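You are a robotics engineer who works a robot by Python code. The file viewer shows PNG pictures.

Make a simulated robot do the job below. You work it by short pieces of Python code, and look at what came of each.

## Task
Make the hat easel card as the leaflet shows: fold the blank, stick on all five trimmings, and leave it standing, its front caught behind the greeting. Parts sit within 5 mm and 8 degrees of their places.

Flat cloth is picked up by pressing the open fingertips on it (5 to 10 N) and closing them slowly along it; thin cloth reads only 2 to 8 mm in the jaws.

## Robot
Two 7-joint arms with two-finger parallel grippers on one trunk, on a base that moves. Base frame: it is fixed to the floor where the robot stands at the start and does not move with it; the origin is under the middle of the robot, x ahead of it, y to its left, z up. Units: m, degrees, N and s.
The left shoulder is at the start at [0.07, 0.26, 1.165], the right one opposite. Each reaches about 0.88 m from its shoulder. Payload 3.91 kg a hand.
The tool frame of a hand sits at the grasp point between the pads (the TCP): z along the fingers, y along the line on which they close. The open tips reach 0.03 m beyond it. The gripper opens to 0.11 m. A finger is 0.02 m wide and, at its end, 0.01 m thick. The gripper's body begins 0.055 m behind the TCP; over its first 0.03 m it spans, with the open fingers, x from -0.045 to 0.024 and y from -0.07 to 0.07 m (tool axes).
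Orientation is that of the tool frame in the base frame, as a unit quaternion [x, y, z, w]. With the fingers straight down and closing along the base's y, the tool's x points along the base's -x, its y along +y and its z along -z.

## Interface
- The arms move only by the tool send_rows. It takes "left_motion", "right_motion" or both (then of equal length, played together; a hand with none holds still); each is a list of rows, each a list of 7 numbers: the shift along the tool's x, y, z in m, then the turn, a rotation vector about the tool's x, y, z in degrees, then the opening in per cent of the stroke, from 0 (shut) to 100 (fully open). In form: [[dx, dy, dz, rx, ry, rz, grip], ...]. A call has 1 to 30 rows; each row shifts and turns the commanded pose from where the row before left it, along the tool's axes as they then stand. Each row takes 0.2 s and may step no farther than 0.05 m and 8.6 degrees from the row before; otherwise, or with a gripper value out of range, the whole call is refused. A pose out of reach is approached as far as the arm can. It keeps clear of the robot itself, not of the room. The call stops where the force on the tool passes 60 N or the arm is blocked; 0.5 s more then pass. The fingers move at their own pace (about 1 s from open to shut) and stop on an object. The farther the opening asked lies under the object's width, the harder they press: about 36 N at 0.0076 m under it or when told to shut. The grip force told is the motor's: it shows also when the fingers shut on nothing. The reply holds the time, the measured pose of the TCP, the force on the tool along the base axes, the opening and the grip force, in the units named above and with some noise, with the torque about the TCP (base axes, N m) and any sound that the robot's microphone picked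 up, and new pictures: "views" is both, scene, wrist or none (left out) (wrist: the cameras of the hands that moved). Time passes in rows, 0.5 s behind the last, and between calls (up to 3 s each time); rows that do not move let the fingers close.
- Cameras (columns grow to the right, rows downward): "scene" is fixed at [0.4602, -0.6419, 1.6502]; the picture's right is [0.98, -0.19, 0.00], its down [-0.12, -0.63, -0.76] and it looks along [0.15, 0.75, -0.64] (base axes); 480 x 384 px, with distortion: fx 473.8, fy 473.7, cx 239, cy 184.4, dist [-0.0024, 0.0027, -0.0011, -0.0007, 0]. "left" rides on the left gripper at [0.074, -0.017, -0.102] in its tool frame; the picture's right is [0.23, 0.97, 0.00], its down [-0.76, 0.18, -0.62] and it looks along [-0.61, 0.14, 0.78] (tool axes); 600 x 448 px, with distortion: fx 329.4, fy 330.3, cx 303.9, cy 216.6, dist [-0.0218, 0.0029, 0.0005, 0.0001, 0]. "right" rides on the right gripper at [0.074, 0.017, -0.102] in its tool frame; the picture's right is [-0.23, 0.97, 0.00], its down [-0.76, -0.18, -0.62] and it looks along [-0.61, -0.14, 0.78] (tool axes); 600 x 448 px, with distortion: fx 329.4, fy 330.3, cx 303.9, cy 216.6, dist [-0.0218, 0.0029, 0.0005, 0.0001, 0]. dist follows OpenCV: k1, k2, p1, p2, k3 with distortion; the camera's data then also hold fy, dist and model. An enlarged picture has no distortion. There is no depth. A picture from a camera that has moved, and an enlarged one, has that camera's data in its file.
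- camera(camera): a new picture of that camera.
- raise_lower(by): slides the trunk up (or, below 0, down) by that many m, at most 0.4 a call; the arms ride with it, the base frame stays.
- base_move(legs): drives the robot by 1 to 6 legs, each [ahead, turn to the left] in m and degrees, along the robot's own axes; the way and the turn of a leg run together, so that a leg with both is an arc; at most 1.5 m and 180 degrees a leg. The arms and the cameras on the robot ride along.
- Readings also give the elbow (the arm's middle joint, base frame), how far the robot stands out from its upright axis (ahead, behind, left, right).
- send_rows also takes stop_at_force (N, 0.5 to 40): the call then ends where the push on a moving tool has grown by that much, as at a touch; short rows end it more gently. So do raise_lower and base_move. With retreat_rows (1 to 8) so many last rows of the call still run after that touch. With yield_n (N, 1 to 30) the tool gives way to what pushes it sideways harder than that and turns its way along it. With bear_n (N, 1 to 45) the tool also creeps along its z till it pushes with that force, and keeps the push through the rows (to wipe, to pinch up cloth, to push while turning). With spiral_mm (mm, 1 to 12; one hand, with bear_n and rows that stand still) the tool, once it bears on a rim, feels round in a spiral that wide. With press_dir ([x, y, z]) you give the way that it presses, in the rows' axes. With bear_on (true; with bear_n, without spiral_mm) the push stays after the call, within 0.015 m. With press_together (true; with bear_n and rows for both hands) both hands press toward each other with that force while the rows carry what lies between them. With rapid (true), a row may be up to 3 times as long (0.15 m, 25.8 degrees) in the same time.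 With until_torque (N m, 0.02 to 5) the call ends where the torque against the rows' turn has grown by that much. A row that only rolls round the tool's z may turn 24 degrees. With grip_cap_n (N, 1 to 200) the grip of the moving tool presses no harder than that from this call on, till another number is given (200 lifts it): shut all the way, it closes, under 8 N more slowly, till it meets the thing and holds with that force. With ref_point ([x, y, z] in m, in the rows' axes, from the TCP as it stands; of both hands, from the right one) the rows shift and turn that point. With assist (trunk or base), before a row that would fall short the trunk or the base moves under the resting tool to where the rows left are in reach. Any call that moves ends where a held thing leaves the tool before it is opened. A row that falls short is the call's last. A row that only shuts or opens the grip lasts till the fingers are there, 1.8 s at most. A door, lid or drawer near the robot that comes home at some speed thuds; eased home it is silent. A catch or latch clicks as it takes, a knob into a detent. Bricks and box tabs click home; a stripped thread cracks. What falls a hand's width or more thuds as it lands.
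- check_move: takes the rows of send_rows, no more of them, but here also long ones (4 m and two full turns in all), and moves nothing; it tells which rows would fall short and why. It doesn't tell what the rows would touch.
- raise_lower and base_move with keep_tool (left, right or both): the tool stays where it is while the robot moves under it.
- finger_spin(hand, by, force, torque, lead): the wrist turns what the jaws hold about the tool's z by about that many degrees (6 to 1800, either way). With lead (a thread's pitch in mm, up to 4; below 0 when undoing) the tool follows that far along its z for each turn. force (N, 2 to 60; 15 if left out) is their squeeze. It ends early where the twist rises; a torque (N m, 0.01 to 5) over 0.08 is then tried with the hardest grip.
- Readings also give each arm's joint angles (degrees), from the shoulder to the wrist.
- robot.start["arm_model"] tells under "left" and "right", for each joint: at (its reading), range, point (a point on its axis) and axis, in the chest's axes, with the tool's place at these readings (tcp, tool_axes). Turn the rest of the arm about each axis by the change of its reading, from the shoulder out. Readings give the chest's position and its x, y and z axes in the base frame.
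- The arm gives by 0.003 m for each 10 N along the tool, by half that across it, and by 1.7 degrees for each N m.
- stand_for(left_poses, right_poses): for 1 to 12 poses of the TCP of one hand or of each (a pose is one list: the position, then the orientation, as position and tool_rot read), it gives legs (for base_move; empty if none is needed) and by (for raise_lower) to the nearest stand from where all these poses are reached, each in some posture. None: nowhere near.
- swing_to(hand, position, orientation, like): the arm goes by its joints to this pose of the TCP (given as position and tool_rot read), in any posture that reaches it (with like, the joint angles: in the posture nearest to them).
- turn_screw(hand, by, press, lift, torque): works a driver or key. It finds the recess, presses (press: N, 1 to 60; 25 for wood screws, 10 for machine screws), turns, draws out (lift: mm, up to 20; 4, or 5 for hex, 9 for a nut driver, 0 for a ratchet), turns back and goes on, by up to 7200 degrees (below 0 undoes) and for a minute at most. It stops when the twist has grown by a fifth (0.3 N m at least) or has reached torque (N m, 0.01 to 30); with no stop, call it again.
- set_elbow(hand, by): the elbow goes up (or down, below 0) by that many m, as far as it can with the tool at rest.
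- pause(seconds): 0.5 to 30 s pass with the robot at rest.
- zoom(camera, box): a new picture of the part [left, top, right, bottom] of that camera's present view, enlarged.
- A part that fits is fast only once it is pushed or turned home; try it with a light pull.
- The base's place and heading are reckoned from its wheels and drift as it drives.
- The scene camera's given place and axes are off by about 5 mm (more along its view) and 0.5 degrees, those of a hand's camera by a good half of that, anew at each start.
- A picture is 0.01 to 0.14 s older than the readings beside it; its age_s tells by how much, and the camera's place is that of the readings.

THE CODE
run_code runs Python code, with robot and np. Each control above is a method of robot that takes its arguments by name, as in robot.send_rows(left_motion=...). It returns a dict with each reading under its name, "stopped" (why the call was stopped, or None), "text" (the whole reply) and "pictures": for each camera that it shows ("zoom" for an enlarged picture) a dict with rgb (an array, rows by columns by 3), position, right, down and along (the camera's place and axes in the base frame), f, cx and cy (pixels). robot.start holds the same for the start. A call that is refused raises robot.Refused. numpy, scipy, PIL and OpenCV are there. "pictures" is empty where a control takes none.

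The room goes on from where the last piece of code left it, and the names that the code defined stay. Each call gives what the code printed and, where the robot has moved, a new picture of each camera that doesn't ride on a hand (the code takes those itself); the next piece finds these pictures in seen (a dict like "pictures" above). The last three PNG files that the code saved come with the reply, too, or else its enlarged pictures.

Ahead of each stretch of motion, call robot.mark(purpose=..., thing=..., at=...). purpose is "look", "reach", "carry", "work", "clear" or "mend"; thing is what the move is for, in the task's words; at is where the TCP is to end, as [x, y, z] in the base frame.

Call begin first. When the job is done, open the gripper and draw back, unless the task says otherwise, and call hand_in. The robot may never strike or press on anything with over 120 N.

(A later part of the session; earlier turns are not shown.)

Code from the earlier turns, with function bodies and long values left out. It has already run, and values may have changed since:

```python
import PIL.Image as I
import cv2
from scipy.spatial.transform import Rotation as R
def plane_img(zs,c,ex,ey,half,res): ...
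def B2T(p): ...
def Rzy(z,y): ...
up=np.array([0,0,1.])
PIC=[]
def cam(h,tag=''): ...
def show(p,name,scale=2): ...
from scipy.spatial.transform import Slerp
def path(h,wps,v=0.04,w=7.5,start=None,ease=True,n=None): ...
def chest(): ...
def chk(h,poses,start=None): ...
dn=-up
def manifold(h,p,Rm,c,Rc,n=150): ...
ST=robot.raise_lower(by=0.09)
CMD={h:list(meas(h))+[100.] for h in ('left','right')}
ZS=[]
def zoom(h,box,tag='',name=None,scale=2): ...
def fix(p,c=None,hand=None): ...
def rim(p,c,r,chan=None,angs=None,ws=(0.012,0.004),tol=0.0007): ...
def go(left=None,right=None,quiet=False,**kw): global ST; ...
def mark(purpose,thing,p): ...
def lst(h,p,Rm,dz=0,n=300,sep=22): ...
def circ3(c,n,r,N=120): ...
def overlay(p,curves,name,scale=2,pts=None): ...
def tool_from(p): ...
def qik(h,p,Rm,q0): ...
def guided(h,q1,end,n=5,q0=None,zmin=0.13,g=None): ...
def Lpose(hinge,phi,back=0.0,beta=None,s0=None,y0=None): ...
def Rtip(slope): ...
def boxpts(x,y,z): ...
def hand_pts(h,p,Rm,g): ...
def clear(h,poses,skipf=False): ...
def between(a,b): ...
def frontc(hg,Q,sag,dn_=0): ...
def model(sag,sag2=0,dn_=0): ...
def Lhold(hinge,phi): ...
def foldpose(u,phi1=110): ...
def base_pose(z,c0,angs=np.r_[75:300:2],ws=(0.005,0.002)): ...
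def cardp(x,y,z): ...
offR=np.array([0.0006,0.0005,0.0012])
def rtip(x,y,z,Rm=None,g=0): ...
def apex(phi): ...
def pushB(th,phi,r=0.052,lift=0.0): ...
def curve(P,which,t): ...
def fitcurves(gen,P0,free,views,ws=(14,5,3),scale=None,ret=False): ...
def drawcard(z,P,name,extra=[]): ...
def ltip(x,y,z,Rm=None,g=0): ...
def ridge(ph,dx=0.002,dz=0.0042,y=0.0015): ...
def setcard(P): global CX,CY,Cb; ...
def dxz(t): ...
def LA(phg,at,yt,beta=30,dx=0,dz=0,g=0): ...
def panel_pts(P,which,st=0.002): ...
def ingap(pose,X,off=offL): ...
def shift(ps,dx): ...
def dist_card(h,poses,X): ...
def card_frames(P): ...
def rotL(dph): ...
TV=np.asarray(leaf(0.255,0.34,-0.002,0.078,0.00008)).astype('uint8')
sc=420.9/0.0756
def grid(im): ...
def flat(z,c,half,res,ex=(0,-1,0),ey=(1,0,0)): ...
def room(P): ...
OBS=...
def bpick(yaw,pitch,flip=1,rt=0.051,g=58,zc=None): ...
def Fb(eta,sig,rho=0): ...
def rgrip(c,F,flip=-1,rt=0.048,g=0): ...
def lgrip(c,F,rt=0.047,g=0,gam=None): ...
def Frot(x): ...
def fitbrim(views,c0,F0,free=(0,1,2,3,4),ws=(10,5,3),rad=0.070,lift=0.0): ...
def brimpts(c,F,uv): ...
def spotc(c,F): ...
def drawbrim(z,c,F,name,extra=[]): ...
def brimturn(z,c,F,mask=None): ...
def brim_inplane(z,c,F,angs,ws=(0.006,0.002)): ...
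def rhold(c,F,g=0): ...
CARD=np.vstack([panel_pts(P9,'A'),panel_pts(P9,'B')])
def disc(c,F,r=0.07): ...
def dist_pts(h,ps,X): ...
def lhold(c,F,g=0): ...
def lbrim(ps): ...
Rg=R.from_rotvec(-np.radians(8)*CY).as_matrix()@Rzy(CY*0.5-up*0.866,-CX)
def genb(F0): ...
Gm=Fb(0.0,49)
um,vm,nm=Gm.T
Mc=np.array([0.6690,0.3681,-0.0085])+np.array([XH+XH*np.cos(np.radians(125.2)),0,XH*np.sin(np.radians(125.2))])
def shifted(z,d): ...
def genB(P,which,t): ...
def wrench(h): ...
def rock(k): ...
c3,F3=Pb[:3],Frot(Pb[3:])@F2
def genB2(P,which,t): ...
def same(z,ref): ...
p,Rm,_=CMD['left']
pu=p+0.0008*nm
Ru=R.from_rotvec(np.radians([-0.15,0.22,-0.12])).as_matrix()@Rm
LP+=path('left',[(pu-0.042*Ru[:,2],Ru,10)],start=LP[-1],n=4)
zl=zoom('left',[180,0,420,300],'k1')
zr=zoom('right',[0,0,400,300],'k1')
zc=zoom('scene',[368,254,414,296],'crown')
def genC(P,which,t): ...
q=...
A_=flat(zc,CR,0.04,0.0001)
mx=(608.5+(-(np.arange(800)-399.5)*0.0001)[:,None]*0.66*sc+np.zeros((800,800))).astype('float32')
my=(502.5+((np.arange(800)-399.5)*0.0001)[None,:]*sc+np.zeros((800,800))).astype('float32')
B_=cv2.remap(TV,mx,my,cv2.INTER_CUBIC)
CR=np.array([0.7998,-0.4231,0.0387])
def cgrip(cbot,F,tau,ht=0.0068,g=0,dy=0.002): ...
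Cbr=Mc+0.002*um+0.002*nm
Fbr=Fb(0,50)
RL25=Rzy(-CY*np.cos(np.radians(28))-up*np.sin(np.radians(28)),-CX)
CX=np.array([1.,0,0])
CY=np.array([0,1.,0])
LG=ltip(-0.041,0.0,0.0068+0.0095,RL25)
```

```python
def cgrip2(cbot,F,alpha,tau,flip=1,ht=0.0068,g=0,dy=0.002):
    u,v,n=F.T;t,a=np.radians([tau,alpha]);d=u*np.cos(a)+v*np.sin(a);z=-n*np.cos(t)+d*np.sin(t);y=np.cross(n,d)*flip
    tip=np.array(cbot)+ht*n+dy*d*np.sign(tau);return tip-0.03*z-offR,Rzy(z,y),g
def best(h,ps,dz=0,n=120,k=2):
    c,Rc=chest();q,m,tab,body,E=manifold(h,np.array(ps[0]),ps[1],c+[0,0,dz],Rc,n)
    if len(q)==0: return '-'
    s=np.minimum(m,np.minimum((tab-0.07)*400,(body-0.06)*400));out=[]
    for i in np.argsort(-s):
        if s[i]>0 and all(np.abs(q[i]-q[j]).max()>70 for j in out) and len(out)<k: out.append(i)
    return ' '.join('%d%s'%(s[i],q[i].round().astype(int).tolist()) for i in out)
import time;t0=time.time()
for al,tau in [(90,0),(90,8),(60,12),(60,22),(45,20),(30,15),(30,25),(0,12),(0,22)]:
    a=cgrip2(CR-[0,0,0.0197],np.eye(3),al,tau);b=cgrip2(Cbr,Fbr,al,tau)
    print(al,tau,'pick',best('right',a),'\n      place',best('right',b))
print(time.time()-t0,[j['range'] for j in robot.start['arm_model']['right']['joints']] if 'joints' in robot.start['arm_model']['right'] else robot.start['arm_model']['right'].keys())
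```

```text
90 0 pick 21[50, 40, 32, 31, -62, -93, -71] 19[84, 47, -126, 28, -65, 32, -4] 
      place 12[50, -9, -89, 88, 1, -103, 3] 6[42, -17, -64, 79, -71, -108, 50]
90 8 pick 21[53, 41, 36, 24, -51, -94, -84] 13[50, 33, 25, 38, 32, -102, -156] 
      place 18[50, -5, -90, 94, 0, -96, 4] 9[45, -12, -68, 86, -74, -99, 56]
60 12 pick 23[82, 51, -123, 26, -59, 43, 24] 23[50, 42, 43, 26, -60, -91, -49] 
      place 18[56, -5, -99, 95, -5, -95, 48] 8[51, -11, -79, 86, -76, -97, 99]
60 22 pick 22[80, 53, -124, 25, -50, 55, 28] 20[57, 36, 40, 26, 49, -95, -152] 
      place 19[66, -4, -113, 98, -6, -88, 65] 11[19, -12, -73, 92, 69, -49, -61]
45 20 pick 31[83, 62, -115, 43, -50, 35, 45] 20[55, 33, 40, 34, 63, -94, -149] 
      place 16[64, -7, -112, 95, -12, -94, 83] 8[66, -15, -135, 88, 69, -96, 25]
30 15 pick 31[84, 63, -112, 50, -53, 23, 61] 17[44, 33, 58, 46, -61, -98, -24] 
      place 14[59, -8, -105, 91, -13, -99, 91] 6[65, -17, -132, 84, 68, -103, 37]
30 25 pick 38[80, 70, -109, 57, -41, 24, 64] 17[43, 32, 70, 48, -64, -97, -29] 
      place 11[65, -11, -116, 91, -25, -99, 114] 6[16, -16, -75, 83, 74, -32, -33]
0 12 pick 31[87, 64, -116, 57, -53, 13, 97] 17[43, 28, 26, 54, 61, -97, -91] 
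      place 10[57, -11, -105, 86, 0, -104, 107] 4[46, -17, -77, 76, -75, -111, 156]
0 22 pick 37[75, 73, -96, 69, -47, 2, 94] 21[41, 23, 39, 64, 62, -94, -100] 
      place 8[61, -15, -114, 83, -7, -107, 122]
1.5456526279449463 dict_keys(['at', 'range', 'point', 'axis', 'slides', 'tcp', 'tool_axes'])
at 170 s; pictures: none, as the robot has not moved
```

```python
AL,TAU=52,20
LG=ltip(-0.041,0.020,0.0068+0.0095,RL25)
a=cgrip2(CR-[0,0,0.0197],np.eye(3),AL,TAU,g=68);b=cgrip2(Cbr,Fbr,AL,TAU,g=53);b2=cgrip2(Cbr+0.03*Fbr[:,2],Fbr,AL,TAU,g=68)
print('left',clear('left',[LG]),dist_pts('left',LG,disc(Cbr,Fbr)),'between',between(LG,b),between(LG,b2),clear('right',[b]),dist_pts('right',b,disc(Cbr,Fbr)))
print(best('right',a),best('right',b),clear('right',[a]))
CP=a;CPRE=(CP[0]-0.04*CP[1][:,2],CP[1],68)
p0,R0,_=CMD['right'];p0=p0.copy()
W0=[(p0+[-0.004,-0.003,0.02],R0,0),(p0+[-0.02,-0.045,0.09],R0,0)]
q0=qik('right',W0[-1][0],R0,ST['right_joint angles']);q1=qik('right',CPRE[0],CPRE[1],[83,62,-115,43,-50,35,45]);print(q0.round(),q1.round())
W=guided('right',q1,(CPRE[0]+[0,0,0.03],CPRE[1],68),n=5,q0=q0,zmin=0.12);W=[(w[0],w[1],g) for w,g in zip(W,(0,20,45,68,68))]
print([w[0].round(2) for w in W])
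for k,WW in enumerate((W,[(np.r_[min(w[0][0],0.76+0.01*i),w[0][1],min(w[0][2],0.15)],w[1],w[2]) for i,w in enumerate(W[:-1])]+W[-1:])):
    RP=path('right',W0+WW+[CPRE],v=0.047,w=8.2);print(len(RP),clear('right',RP),chk('right',RP),[min(dist_pts('right',x,disc(Cbr,Fbr)).values()) for x in RP[:10]])
```

```text
left {'f-table': (7, 0), 'h-table': (28, 0)} {'f': 18, 'h': 18, 'c': 72, 'w': 107} between 17 18 {'c-table': (25, 0)} {'f': 3, 'h': 78, 'c': 100, 'w': 153}
30[82, 58, -117, 36, -52, 41, 35] 23[48, 42, 55, 27, -61, -92, -46] 17[65, -5, -111, 96, -9, -92, 73] 10[65, -12, -131, 90, 68, -93, 15] {'f-table': (30, 0), 'f-crown': (6, 0)}
[ 82.   7. -97. 113. -58. -27. 102.] [  86.   60. -113.   34.  -63.   38.   27.]
[array([0.72, 0.21, 0.12]), array([0.81, 0.06, 0.12]), array([ 0.85, -0.1 ,  0.12]), array([ 0.84, -0.28,  0.12]), array([ 0.79, -0.44,  0.12])]
28 {'f-table': (16, 0), 'f-crown': (23, 27)} every row is in reach [24, 48, 78, 84, 71, 54, 58, 81, 112, 146]
27 {'f-table': (17, 0), 'f-crown': (23, 26)} every row is in reach [24, 48, 78, 84, 69, 51, 58, 83, 115, 152]
at 170 s; pictures: scene
```

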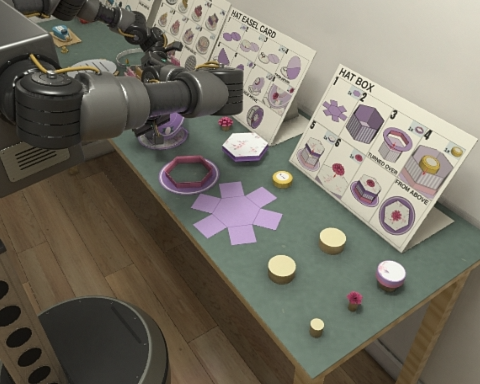

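```python
LGH=(LG[0]+[0,0,0.007],LG[1],0)
pl,Rl,_=CMD['left'];Rs=Slerp([0,1],R.from_matrix([Rl,RL25]))
LP=[(pl,Rl,10)]*2+path('left',[ltip(0.015,0.098,0.075,Rs(0.4).as_matrix(),5),ltip(-0.038,0.065,0.042,Rs(0.95).as_matrix(),0),LGH],n=15)
EAS=np.vstack([disc(Cbr,Fbr),CARD[::4]])
print([min(dist_pts('left',x,EAS).values()) for x in LP],clear('left',LP),[between(a_,b_) for a_,b_ in zip(LP,RP)],chk('left',LP))
mark('reach','crown',CP[0])
go(left=LP,right=RP,grip_cap_n=200)
zr=zoom('right',[120,0,480,270],'m1');zs=zoom('scene',[125,85,205,155],'m1');zl=zoom('left',[0,0,600,448],'m1')
overlay(fix(zr),[circ3(CR,up,0.027),circ3(CR-[0,0,0.0197],up,0.029)],'a.png');show(zs,'b.png');show(zl,'c.png')
```

```text
[17, 17, 19, 20, 23, 24, 26, 25, 26, 29, 32, 33, 32, 28, 22, 17, 15] {'f-table': (14, 16), 'h-rack': (18, 7)} [99, 117, 138, 153, 163, 182, 210, 240, 274, 309, 345, 377, 406, 432, 452, 472, 499] every row is in reach
left p [0.6286 0.4121 0.029 ] err mm [ 0.9 -2.3  0.1] deg [-0.   0.1 -0.5] F [ 0.1 -0.1  0.1] gap 0.0001 grip 28.2 
   q [74.5, 46.6, -121.9, 94.6, -5.4, 33.7, -132.4] elbow [0.47 0.74 0.34]
right p [ 0.7834 -0.4413  0.0914] err mm [-2.3 -0.4  1. ] deg [ 0.1 -0.1 -0.2] F [-0.3 -0.4 -0.8] gap 0.0745 grip 0.0 
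   q [88.3, 62.0, -118.0, 39.5, -58.1, 39.3, 32.5] elbow [ 0.53 -0.36  0.4 ]
["left joints allow a turn about the tool's z of: [50.0, -330.0]", "right joints allow a turn about the tool's z of: [160.0, -220.0]"]
at 176 s; pictures: scene, a.png, b.png, c.png
```

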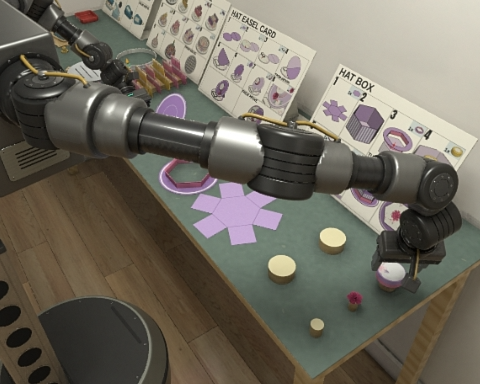

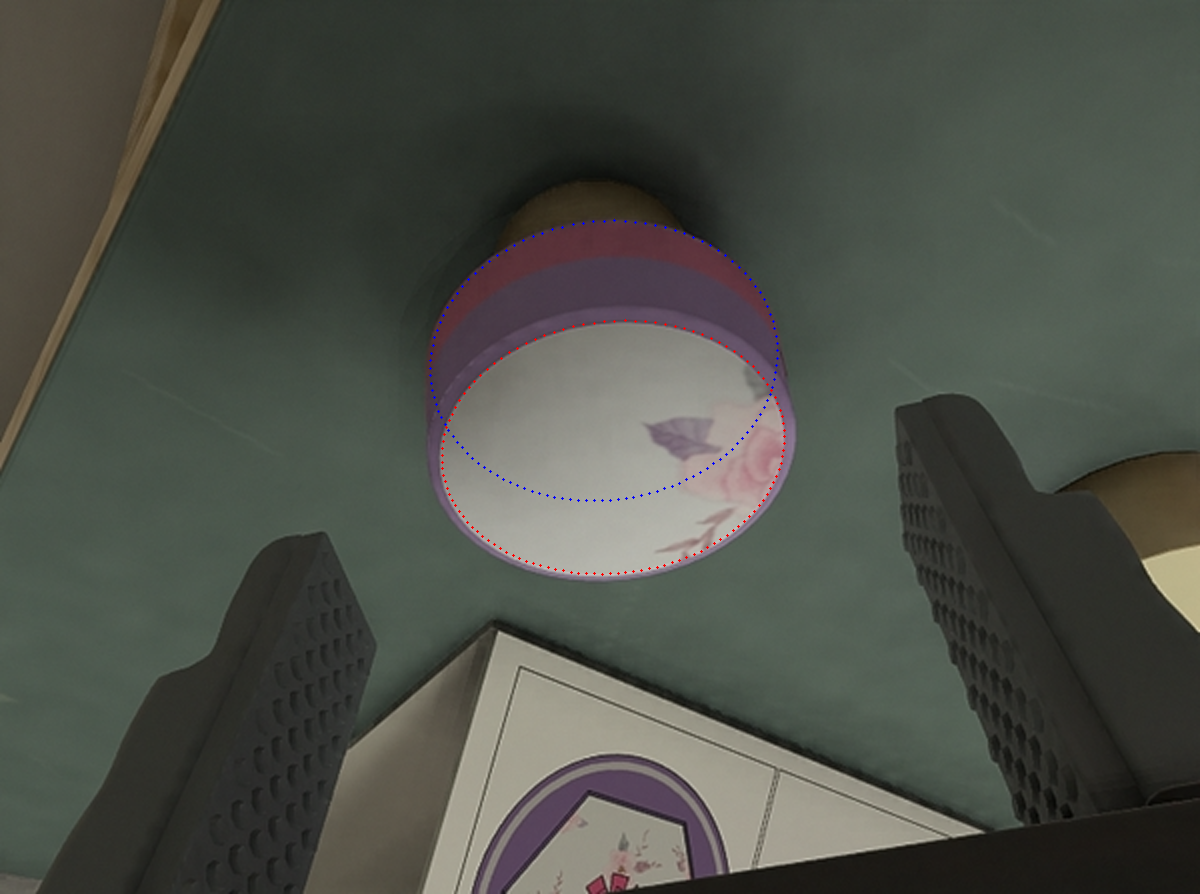

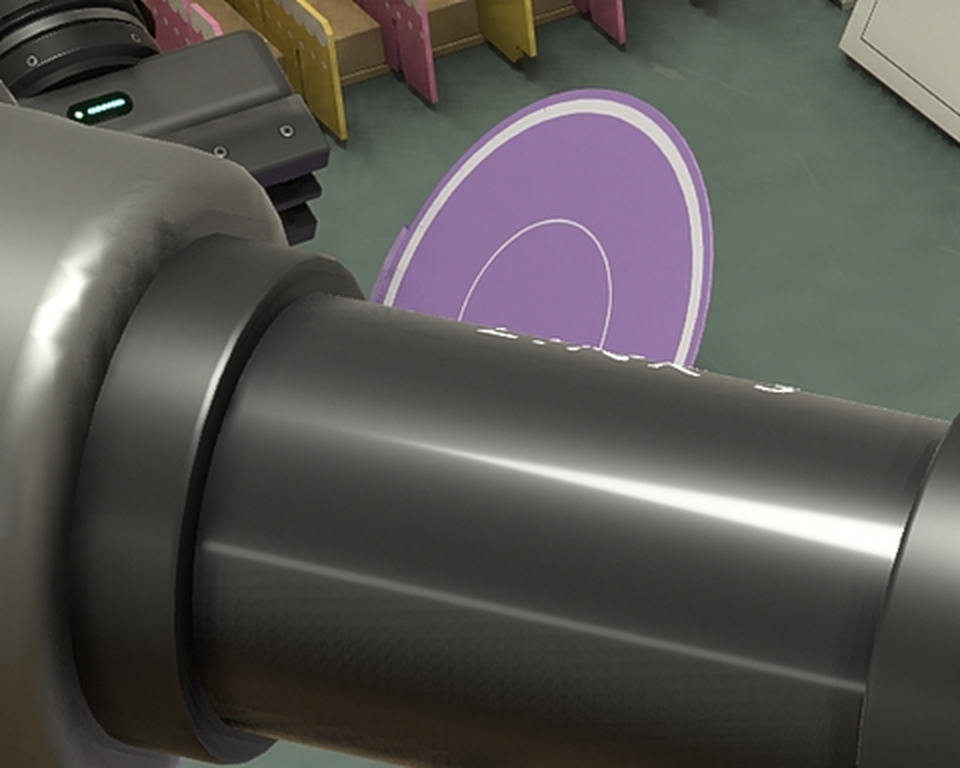

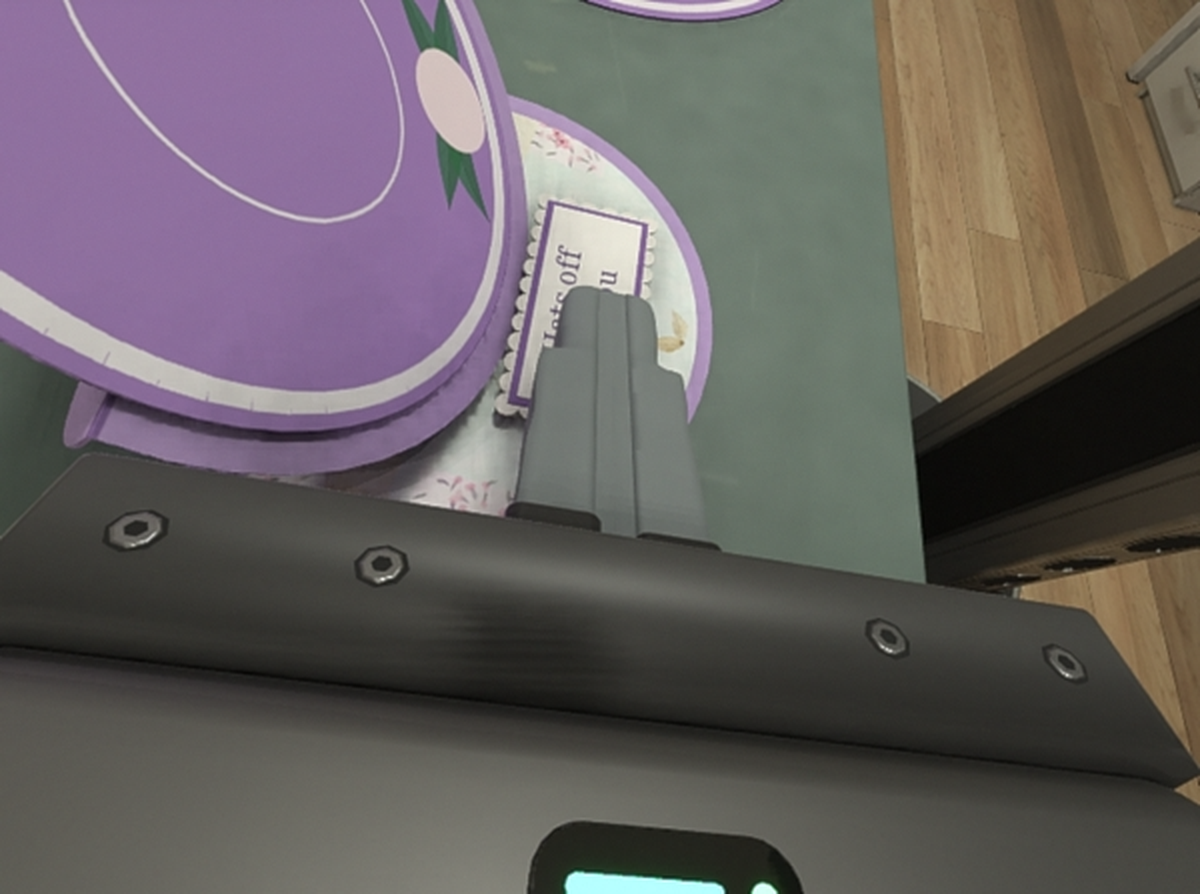

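```python
for h in ('right','left'):
    T_=[]
    for i in range(5):
        pc=cam(h,'avg');PIC.pop();T_.append(B2T(pc['position']))
    print(h,np.round(np.array(T_)*1000,1))
    print(tool_from(pc),CMD[h][0])
```

```text
right [[ 707.2 -512.1  163.2]
 [ 707.2 -512.1  163.2]
 [ 707.2 -512.1  163.2]
 [ 707.2 -512.1  163.2]
 [ 707.2 -512.1  163.2]]
(array([ 0.785 , -0.4403,  0.0928]), array([[-0.5787, -0.7874,  0.2122],
       [-0.7397,  0.6164,  0.27  ],
       [-0.3434, -0.0007, -0.9392]])) [ 0.7857 -0.4409  0.0904]
left [[644.1 469.3 142.8]
 [644.1 469.3 142.8]
 [644.1 469.3 142.8]
 [644.1 469.3 142.8]
 [644.1 469.3 142.8]]
(array([0.6267, 0.4142, 0.0295]), array([[ 0.0019, -1.    , -0.0019],
       [-0.4707,  0.0007, -0.8823],
       [ 0.8823,  0.0026, -0.4707]])) [0.6276 0.4144 0.0289]
at 176 s; pictures: none, as the robot has not moved
```

```python
corr=np.array([0.0013,0,-0.0007]);CPc=(CP[0]+corr,CP[1],68)
RP=path('right',[CPc],n=5)+[(CPc[0],CPc[1],g) for g in (56,0,0,0,0,0)]
print(chk('right',RP))
go(right=RP,grip_cap_n=20)
zr=zoom('right',[150,40,450,264],'m2');overlay(fix(zr),[circ3(CR,up,0.027),circ3(CR-[0,0,0.0197],up,0.029)],'a.png')
zs=zoom('scene',[360,240,425,300],'m2');show(zs,'b.png')
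```

```text
every row is in reach
right p [ 0.7952 -0.4301  0.0538] err mm [-0.3 -0.   1.7] deg [ 0.1 -0.1 -0.2] F [-0.2 -0.2 -0.2] gap 0.056 grip 17.5 
   q [81.2, 58.7, -115.9, 35.8, -52.8, 40.7, 34.9] elbow [ 0.55 -0.34  0.38]
["right joints allow a turn about the tool's z of: [150.0, -230.0]"]
at 180 s; pictures: scene, a.png, b.png
```

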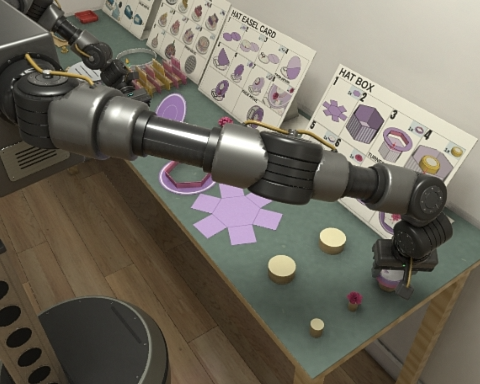

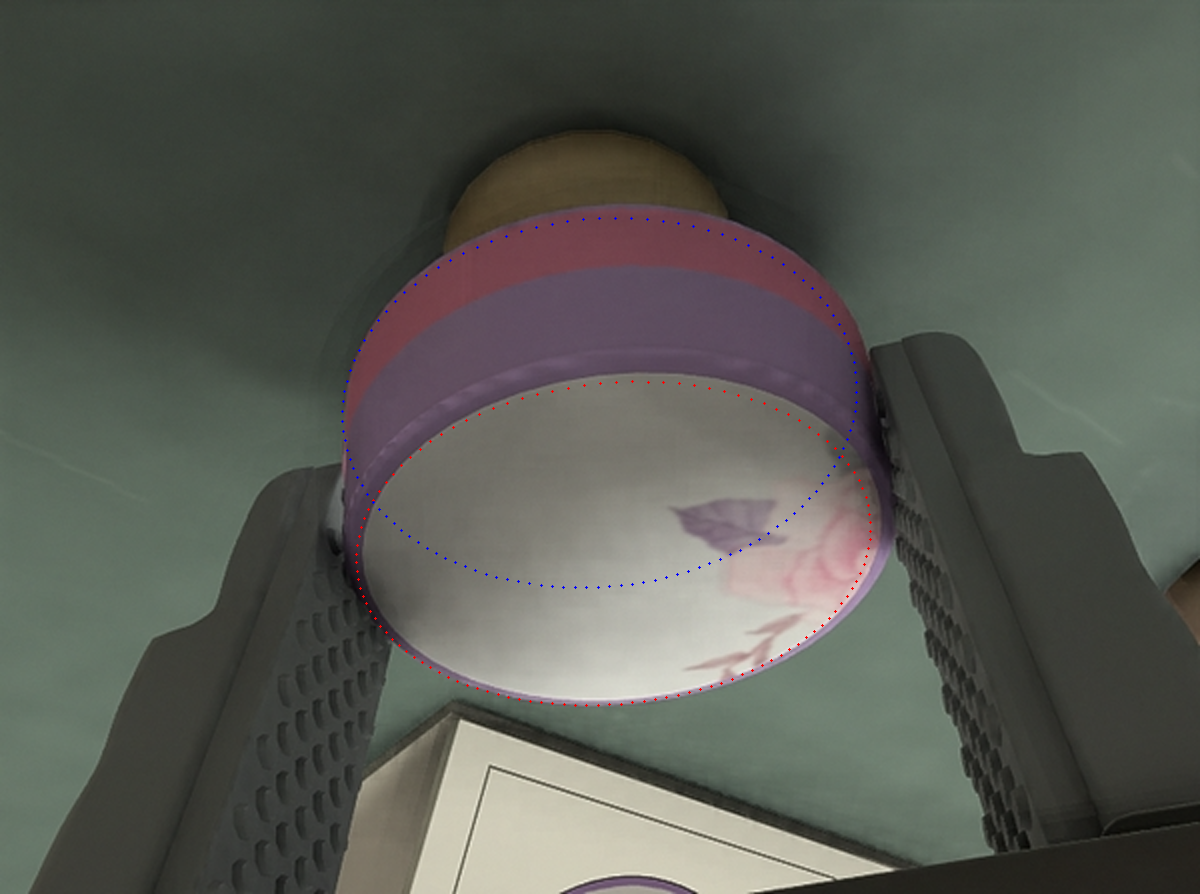

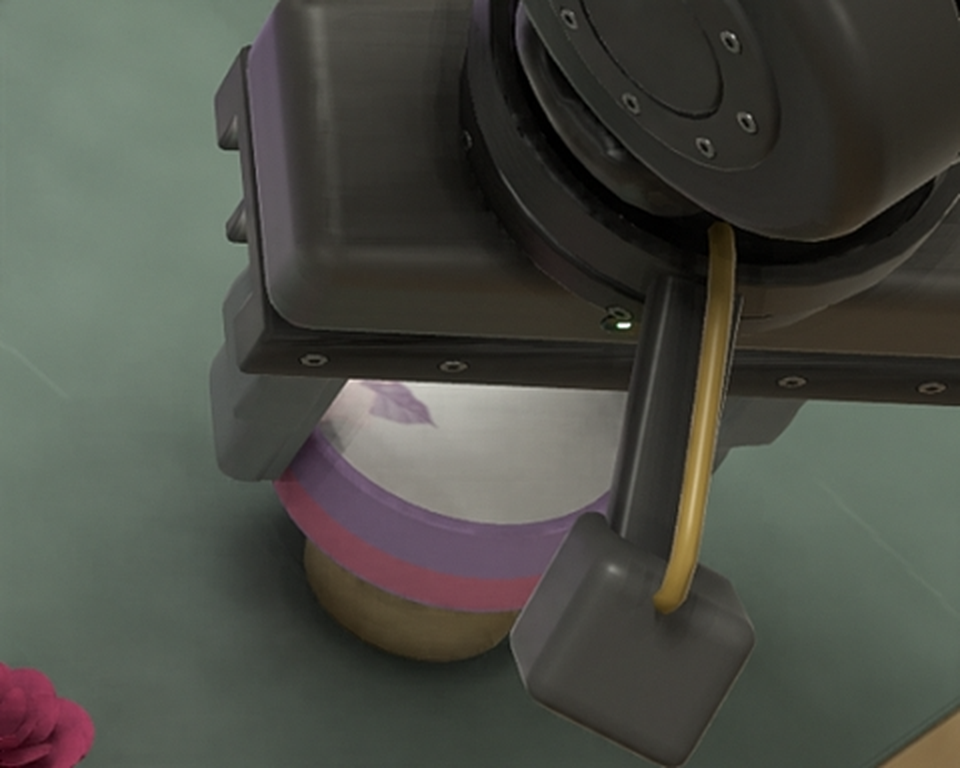

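```python
def genK(F0):
    def gen(P,which,t):
        F=Frot(P[3:6])@F0;t=np.radians(np.asarray(t,float))[:,None];e=np.cos(t)*F[:,0]+np.sin(t)*F[:,1]
        return P[:3]+0.0197*F[:,2]+0.027*e if which=='top' else P[:3]+0.029*e
    return gen
Pk=fitcurves(genK(np.eye(3)),np.r_[CR-[0,0,0.0197],0,0,0],[0,1,2],[(zr,[('top',np.r_[-180:110:4]),('bot',np.r_[170:295:3])])],ws=(7,3,2))
pt,Rt=tool_from(zr);kR_c=Rt.T@(Pk[:3]-pt);kR_F=Rt.T@np.eye(3);print('crown in tool',kR_c,'nominal',CP[1].T@(CR-[0,0,0.0197]-CP[0]-offR))
Ktpl=flat(zr,Pk[:3]+[0,0,0.0197],0.04,0.0001);I.fromarray(np.hstack([grid(A_),grid(Ktpl)])).save('a.png')
zl=[z for z in ZS if z['tag']=='m1' and z['hand']=='left'][0];zs1=[z for z in ZS if z['tag']=='m1' and z['hand']=='scene'][0]
VB=[(zl,[(0.06285,np.r_[75:215:2]),(0.0669,np.r_[75:215:2]),(0.0315,np.r_[50:230:3]),('spot',np.r_[-130:-70:6,-20:115:6,160:200:6])]),(zs1,[(0.06285,np.r_[-75:95:3]),(0.0669,np.r_[-75:95:3]),(0.0315,np.r_[-70:80:4])])]
Pb=fitcurves(genb(Fbr),np.r_[0.6988,0.3676,0.0535,0,0,0],range(6),VB,ws=(7,4,2,2))
Cbr,Fbr=Pb[:3],Frot(Pb[3:])@Fbr;print(Cbr,np.degrees(R.from_matrix(Gm.T@Fbr).as_rotvec()).round(1))
drawbrim(zl,Cbr,Fbr,'b.png');drawbrim(zs1,Cbr,Fbr,'c.png')
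```

```text
fit [ 0.7978 -0.4236  0.0196  0.      0.      0.    ] n 115 median px 0.22, inliers 0.98
crown in tool [0.0054 0.0001 0.0344] nominal [ 0.0042 -0.      0.0357]
fit [0.6985 0.3674 0.0532 0.2313 1.3618 0.0742] n 385 median px 0.20, inliers 0.97
[0.6985 0.3674 0.0532] [ 0.2  0.4 -0.1]
at 180 s; pictures: a.png, b.png, c.png
```

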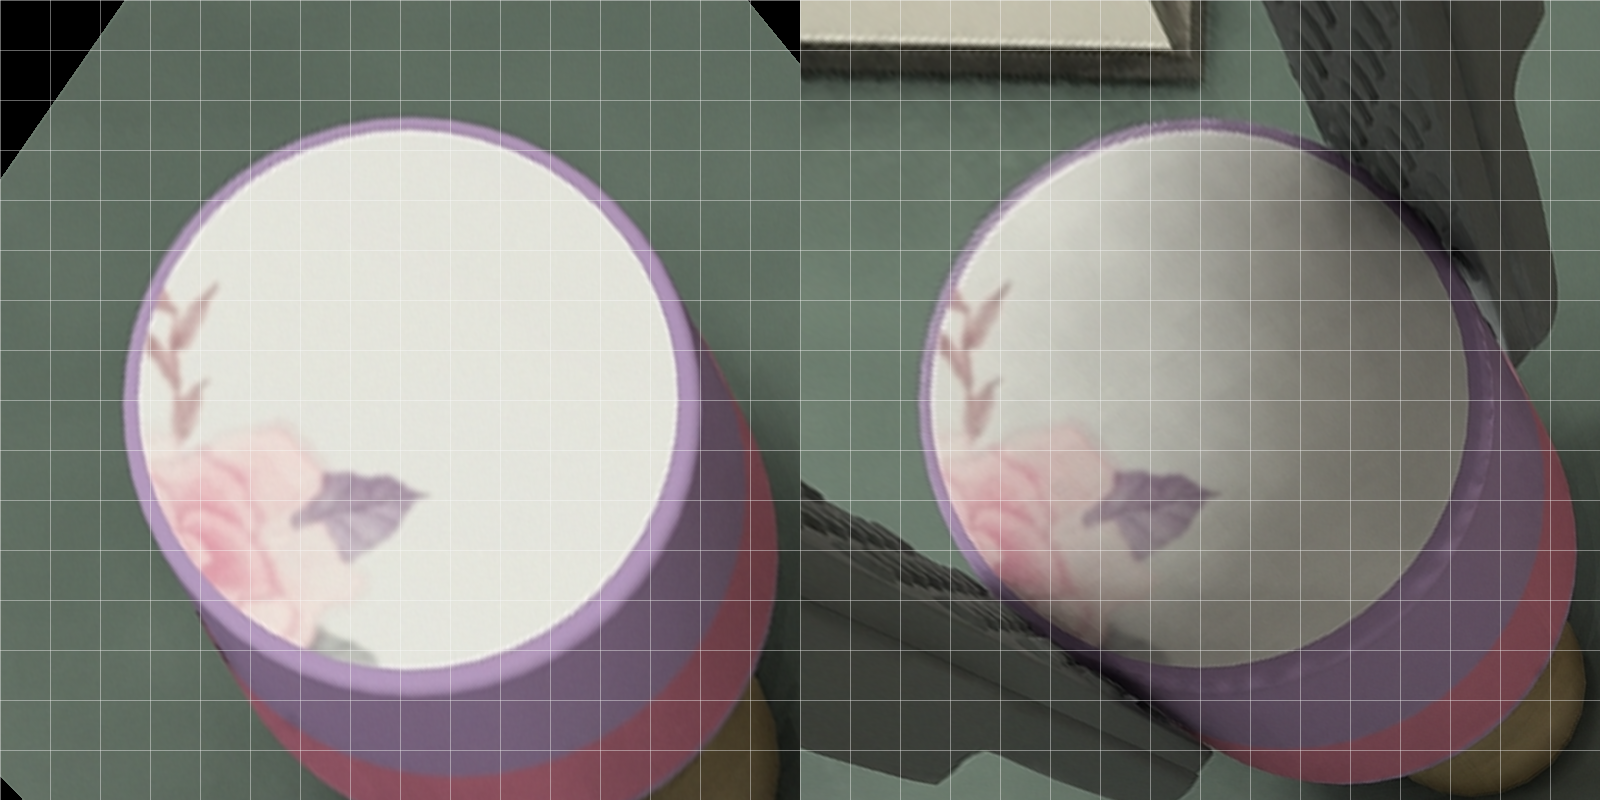

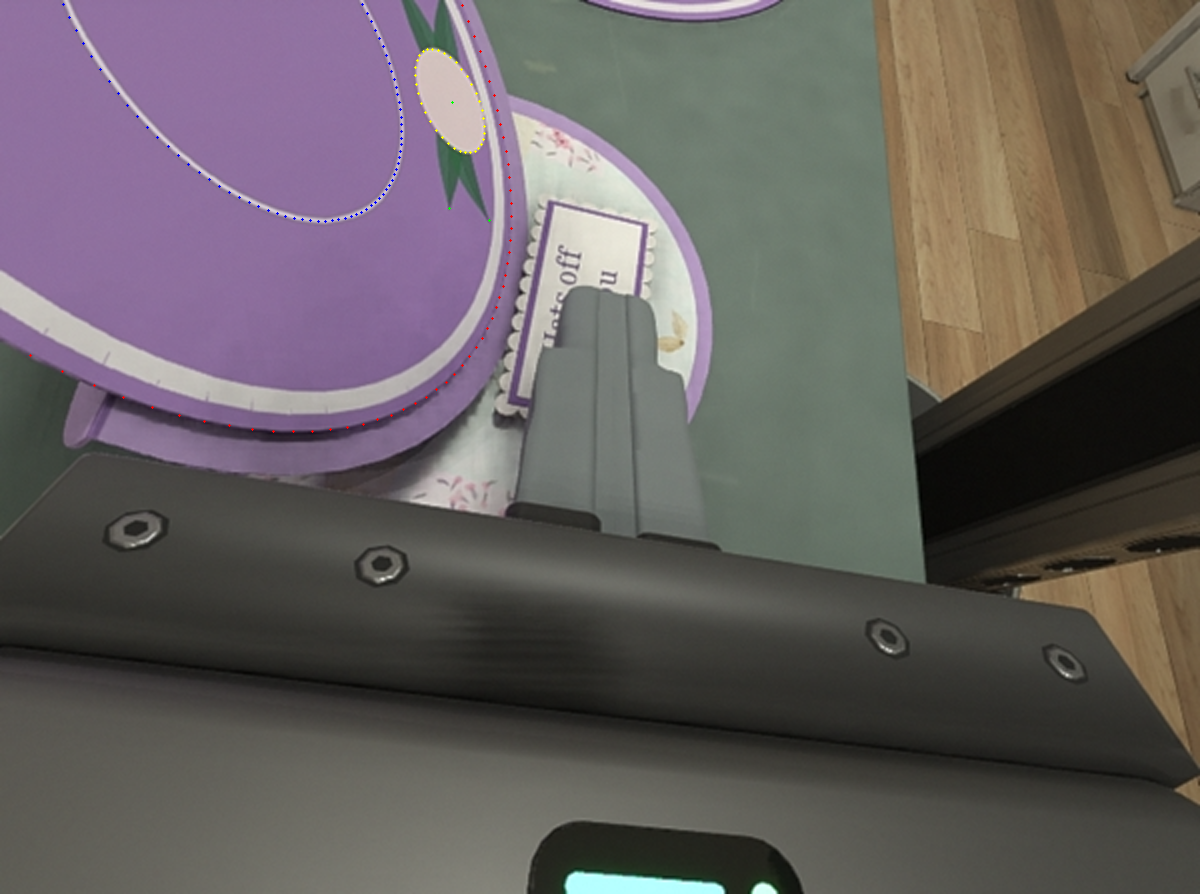

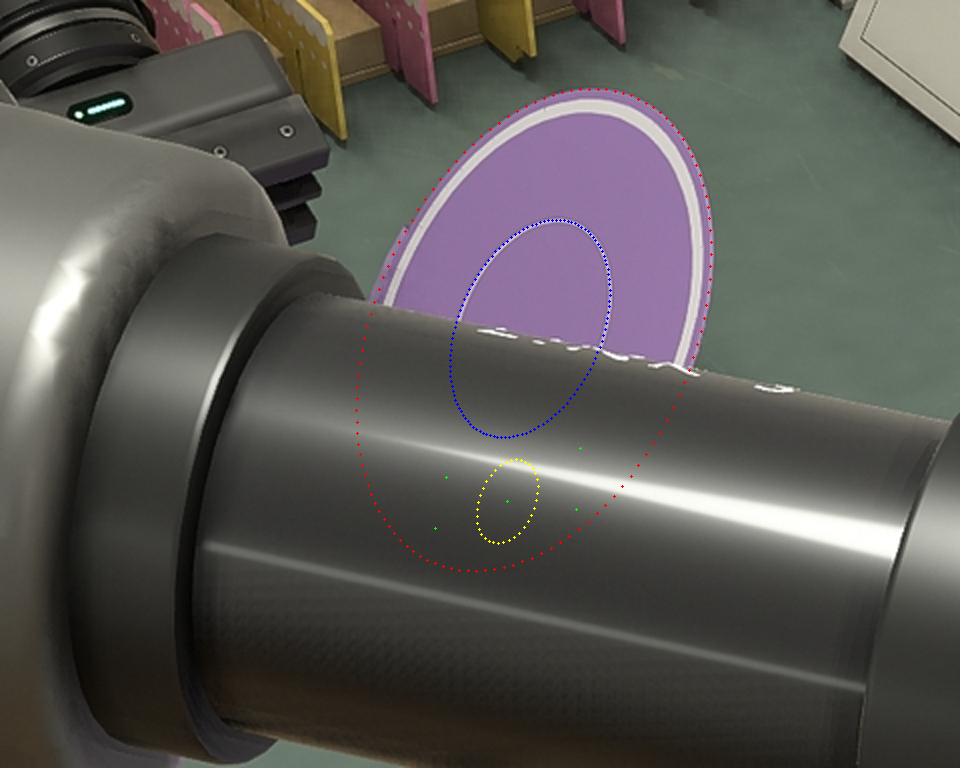

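```python
c3,F3=Cbr,Fbr
PB=fitcurves(genB2,np.r_[-0.003,0,-0.001],[0,1],[(zl,[(0,np.r_[35:55:2,74:88:2,-45:-25:2])])],ws=(7,3,2))
I.fromarray(grid(np.asarray(plane_img([fix(zl)],Cbr-0.001*Fbr[:,2],-Fbr[:,1],Fbr[:,0],(0.08,0.08),0.0002)))[300:,:400]).resize((800,1000),I.LANCZOS).save('a.png') if False else None
offR2=offR+np.array([-0.0013,0,0.0007])
def khold(c,F,g=0):
    Rm=F@kR_F.T;return np.array(c)-Rm@kR_c-offR2,Rm,g
Fk=Fb(0,49.3,0.1);Kt=Cbr-0.0012*Fbr[:,0]
KPRE=khold(Kt+0.011*Fbr[:,2]+0.002*Fbr[:,0],Fk);KFAR=khold(Kt+0.04*Fbr[:,2]+0.025*up-0.03*CY,Fk)
p0,R0,_=CMD['right'];W0=[(p0+[-0.003,0.002,0.03],R0,0),(p0+[-0.02,0.02,0.07],R0,0)]
q0=qik('right',W0[-1][0],R0,ST['right_joint angles']);q1=qik('right',KFAR[0],KFAR[1],[65,-5,-111,96,-9,-92,73]);print(q0.round(),q1.round())
W=guided('right',q1,KFAR,n=5,q0=q0,zmin=0.125);print([w[0].round(2) for w in W])
W2=[(np.r_[e,w[0][1],z_],w[1],0) for w,e,z_ in zip(W[:-1],(0.745,0.715,0.68,0.64),(0.14,0.145,0.145,0.14))]+W[-1:]
def crownpts(ps):
    c=ps[0]+offR2+ps[1]@kR_c;F=ps[1]@kR_F;return np.vstack([disc(c,F,0.03),disc(c+0.02*F[:,2],F,0.03)])
for WW in (W,W2):
    RP=path('right',W0+WW+[KPRE],v=0.045,w=8)
    print(len(RP),clear('right',RP),chk('right',RP),[(min(dist_pts('right',x,EAS).values()),between(LG,x),round(np.linalg.norm(crownpts(x)[:,None]-EAS[None],axis=2).min()*1000)) for x in RP[-9:]])
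```

```text
fit [-0.0029  0.0006 -0.001 ] n 27 median px 0.21, inliers 0.96
[  90.   69. -103.   54.  -68.   25.   34.] [  60.   -0.  -99.  111.  -20. -102.   71.]
[array([ 0.86, -0.29,  0.12]), array([ 0.9 , -0.12,  0.12]), array([0.87, 0.08, 0.12]), array([0.77, 0.24, 0.12]), array([0.64, 0.33, 0.12])]
27 {'f-crown': (0, 0)} right hand would fall short: row 23, 24, 25 (row 23: joint 2, 5, 7 at its end (1 is at the shoulder); short by 0.028 m and 3.0 degrees; another posture of the arm reaches the last pose; with assist the robot looks for a place from which the rows are in reach) [(91, 207, 133), (64, 172, 93), (59, 143, 55), (33, 121, 20), (28, 110, 25), (51, 103, 50), (55, 82, 54), (30, 57, 29), (12, 46, 11)]
24 {'f-crown': (0, 0)} right hand would fall short: row 16, 17, 18, 19, 20, 21, 22 (row 16: joint 3, 7 at its end (1 is at the shoulder); short by 0.009 m and 1.0 degrees; another posture of the arm reaches the last pose; with assist the robot looks for a place from which the rows are in reach) [(176, 264, 162), (141, 230, 126), (111, 198, 96), (88, 166, 74), (72, 138, 64), (63, 112, 61), (55, 81, 54), (29, 57, 28), (12, 46, 11)]
at 180 s; pictures: scene
```

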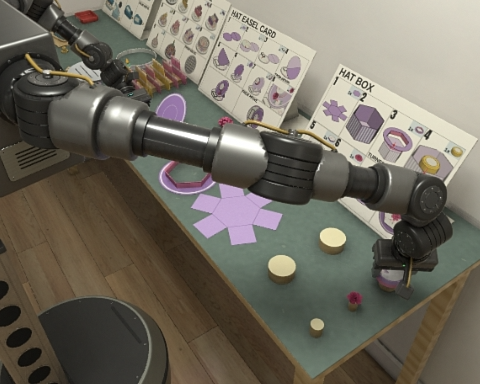

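```python
OBS.pop('crown');OBS['cpost']=((0.80,-0.423),0.02,0.019)
Sp=Slerp([0,1],R.from_matrix([R0,KFAR[1]]));Sg=Slerp([0,1],R.from_matrix([Rg,KFAR[1]]));S0=Slerp([0,1],R.from_matrix([R0,Rg]))
print('total turn',np.degrees(R.from_matrix(R0.T@KFAR[1]).magnitude()))
cands={}
cands['slerp']=[(np.array([0.735,-0.15,0.14]),Sp(0.3).as_matrix(),0),(np.array([0.66,0.18,0.14]),Sp(0.75).as_matrix(),0),KFAR]
cands['early']=[(np.array([0.745,-0.2,0.14]),Sp(0.5).as_matrix(),0),(np.array([0.67,0.15,0.135]),Sp(0.95).as_matrix(),0),KFAR]
cands['late']=[(np.array([0.735,-0.15,0.14]),Sp(0.1).as_matrix(),0),(np.array([0.66,0.18,0.14]),Sp(0.45).as_matrix(),0),KFAR]
cands['viaG']=[(np.array([0.74,-0.15,0.14]),S0(0.45).as_matrix(),0),(np.array([0.66,0.18,0.14]),Sg(0.3).as_matrix(),0),KFAR]
cands['viaG2']=[(np.array([0.76,-0.15,0.13]),S0(0.3).as_matrix(),0),(np.array([0.69,0.18,0.125]),Sg(0.5).as_matrix(),0),KFAR]
cands['high']=[(np.array([0.74,-0.15,0.2]),Sp(0.3).as_matrix(),0),(np.array([0.66,0.18,0.2]),Sp(0.75).as_matrix(),0),KFAR]
RPS={}
for k,WW in cands.items():
    RP=path('right',W0+WW+[KPRE],v=0.045,w=8);RPS[k]=RP
    print(k,len(RP),chk('right',RP)[:230])
```

```text
total turn 49.34516406489086
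slerp 23 right hand would fall short: row 16, 17, 18, 19, 20, 21 (row 16: joint 3, 7 at its end (1 is at the shoulder); short by 0.028 m and 2.0 degrees; another posture of the arm reaches the last pose; with assist the robot looks for a p
early 23 every row is in reach
late 23 right hand would fall short: row 18, 19, 20, 21 (row 18: joint 5, 7 at its end (1 is at the shoulder); short by 0.022 m and 4.0 degrees; another posture of the arm reaches the last pose; with assist the robot looks for a place fro
viaG 25 right hand would fall short: row 21, 22, 23 (row 21: joint 5, 7 at its end (1 is at the shoulder); short by 0.013 m and 3.0 degrees; another posture of the arm reaches the last pose; with assist the robot looks for a place from wh
viaG2 23 right hand would fall short: row 19, 20, 21 (row 19: joint 5, 7 at its end (1 is at the shoulder); short by 0.006 m and 1.0 degrees; another posture of the arm reaches the last pose; with assist the robot looks for a place from wh
high 24 right hand would fall short: row 17, 18, 19, 20, 21, 22 (row 17: joint 3, 7 at its end (1 is at the shoulder); short by 0.041 m and 3.0 degrees; another posture of the arm reaches the last pose; with assist the robot looks for a p
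at 180 s; pictures: scene
```

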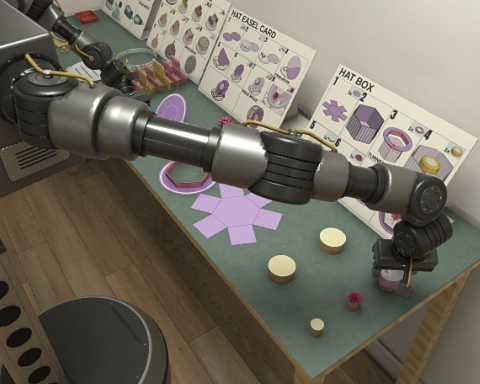

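```python
for (a1,a2,y1,y2,z1) in [(0.5,0.95,-0.2,0.15,0.14),(0.6,1.0,-0.2,0.12,0.14),(0.42,0.9,-0.2,0.15,0.14),(0.55,1.0,-0.22,0.15,0.125)]:
    WW=[(np.array([0.745,y1,z1]),Sp(a1).as_matrix(),0),(np.array([0.67,y2,z1-0.005]),Sp(a2).as_matrix(),0),KFAR]
    RP=path('right',W0+WW+[KPRE],v=0.043,w=8);RPS[a1]=RP
    print(a1,len(RP),chk('right',RP)[:120],clear('right',RP))
RP=RPS[0.55]
print([(min(dist_pts('right',x,EAS).values()),between(LGH,x),round(np.linalg.norm(crownpts(x)[:,None]-EAS[None],axis=2).min()*1000)) for x in RP[-9:]])
```

```text
0.5 24 every row is in reach {'f-cpost': (17, 0)}
0.6 24 right hand would fall short: row 16, 18, 19, 20, 21 (row 16: the arm would meet the robot's body; short by 0.026 m and 2 {'f-cpost': (17, 0)}
0.42 24 right hand would fall short: row 15, 16, 17, 18, 19, 20, 21, 22 (row 15: joint 3 at its end (1 is at the shoulder); shor {'f-cpost': (17, 0)}
0.55 24 right hand would fall short: row 19, 20, 21, 22 (row 19: the arm would meet the robot's body; short by 0.033 m and 0.0 d {'f-cpost': (17, 0)}
[(173, 250, 158), (137, 214, 122), (102, 180, 86), (72, 148, 58), (56, 125, 51), (56, 99, 55), (55, 78, 54), (29, 54, 28), (12, 41, 11)]
at 180 s; pictures: scene
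```

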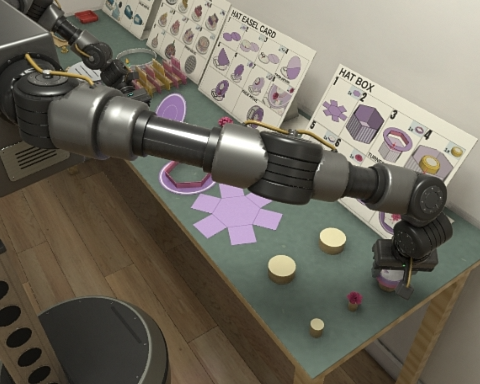

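```python
def mk(x):
    e1,e2,e3,a1,a2,a3,z=x
    WW=[(np.array([e1,-0.2,z]),Sp(a1).as_matrix(),0),(np.array([e2,0.04,z]),Sp(a2).as_matrix(),0),(np.array([e3,0.235,z]),Sp(a3).as_matrix(),0),KFAR]
    return path('right',W0+WW+[KPRE],v=0.043,w=8)
t0=time.time();out=[]
for e1,e2,e3 in [(0.77,0.73,0.67),(0.79,0.77,0.69),(0.81,0.80,0.70)]:
    for z in (0.105,0.135):
        row=[]
        for a in [(0.15,0.45,0.8),(0.3,0.6,0.9),(0.45,0.75,0.95),(0.6,0.9,1),(0.8,1,1)]:
            t=chk('right',mk((e1,e2,e3)+a+(z,)));row.append('ok' if t.startswith('every') else t.split('(row')[1][4:22])
        print(e1,e2,e3,z,row)
print(time.time()-t0)
```

```text
0.77 0.73 0.67 0.105 [' joint 5, 7 at its', ' joint 5, 7 at its', 'ok', ' the arm would mee', ' the arm would mee']
0.77 0.73 0.67 0.135 [' joint 5, 7 at its', ' joint 5, 7 at its', ' joint 5, 7 at its', ' the arm would mee', ' the arm would mee']
0.79 0.77 0.69 0.105 [' joint 5, 7 at its', ' joint 5, 7 at its', 'ok', ' the arm would mee', ' the arm would mee']
0.79 0.77 0.69 0.135 [' joint 5, 7 at its', ' joint 5, 7 at its', ' joint 5, 7 at its', 'ok', ' the arm would mee']
0.81 0.8 0.7 0.105 [' joint 5, 7 at its', 'ok', 'ok', 'ok', 'ok']
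0.81 0.8 0.7 0.135 [' joint 5, 7 at its', ' joint 5, 7 at its', 'ok', 'ok', 'ok']
9.49772310256958
at 180 s; pictures: scene
```

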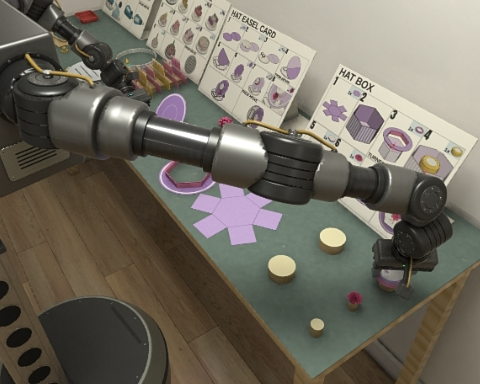

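```python
RP=mk((0.81,0.80,0.69,0.58,0.88,1.0,0.118))
print(len(RP),chk('right',RP),clear('right',RP))
print([(min(dist_pts('right',x,EAS).values()),between(LGH,x),round(np.linalg.norm(crownpts(x)[:,None]-EAS[None],axis=2).min()*1000)) for x in RP[-9:]])
print({k:round(min(room(crownpts(x))[k].min() for x in RP[2:])*1000) for k in ('leaflet','lid','soap','bow','bpost')})
```

```text
25 every row is in reach {'f-cpost': (17, 0)}
[(133, 226, 147), (113, 193, 109), (87, 163, 72), (55, 136, 39), (41, 116, 35), (52, 100, 51), (55, 77, 55), (30, 54, 30), (12, 41, 11)]
{'leaflet': 93, 'lid': 37, 'soap': 47, 'bow': 116, 'bpost': 60}
at 180 s; pictures: scene
```

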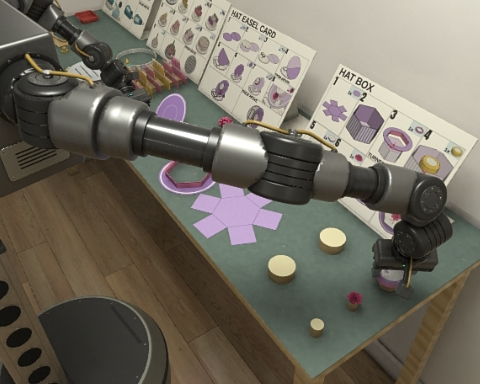

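```python
a_,b_=RP[-2],RP[-1]
RP2=RP[:-1]+[(a_[0]+(b_[0]-a_[0])*k,b_[1],0) for k in (0.7,1.0)]
mark('carry','crown',khold(Kt,Fk)[0])
go(right=RP2)
if not ST['stopped']:
    p,Rm,_=CMD['left'];LP=[(p+[0,0,-0.003],Rm,0),(p+[0,0,-0.0058],Rm,0)]+[(p+[0,0,-0.0058],Rm,0)]*4
    mark('work','hold the card down by the greeting',p+[0,0,-0.008])
    go(left=LP,bear_n=8,bear_on=True,press_dir=[float(x) for x in Rm.T@dn])
zr=zoom('right',[60,0,540,336],'n1');zl=zoom('left',[0,0,330,246],'n1')
def kpose(ps): return ps[0]+offR2+ps[1]@kR_c,ps[1]@kR_F
ck,Fk_=kpose(CMD['right']);exk=[circ3(ck,Fk_[:,2],0.029),circ3(ck+0.0197*Fk_[:,2],Fk_[:,2],0.027)]
drawbrim(zr,Cbr,Fbr,'a.png',exk);drawbrim(zl,Cbr,Fbr,'b.png',exk)
```

```text
right p [0.664  0.3624 0.0789] err mm [1.1 1.  0.5] deg [-0.1 -0.1 -0.1] F [-0.1 -0.3  0.1] gap 0.056 grip 16.8 
   q [65.9, -6.4, -118.5, 97.4, 21.1, -93.1, 50.8] elbow [0.62 0.04 0.26]
["right joints allow a turn about the tool's z of: [160.0, -300.0]"]
left p [0.6289 0.414  0.0188] err mm [ 1.2 -0.3 -4.3] deg [-0.6 -0.1 -0.3] F [0.1 0.3 7.7] gap 0.0001 grip 28.1 
   q [73.0, 45.8, -121.7, 92.8, -4.5, 34.7, -133.2] elbow [0.47 0.74 0.32]
["left joints allow a turn about the tool's z of: [50.0, -330.0]"]
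at 187 s; pictures: scene, a.png, b.png
```

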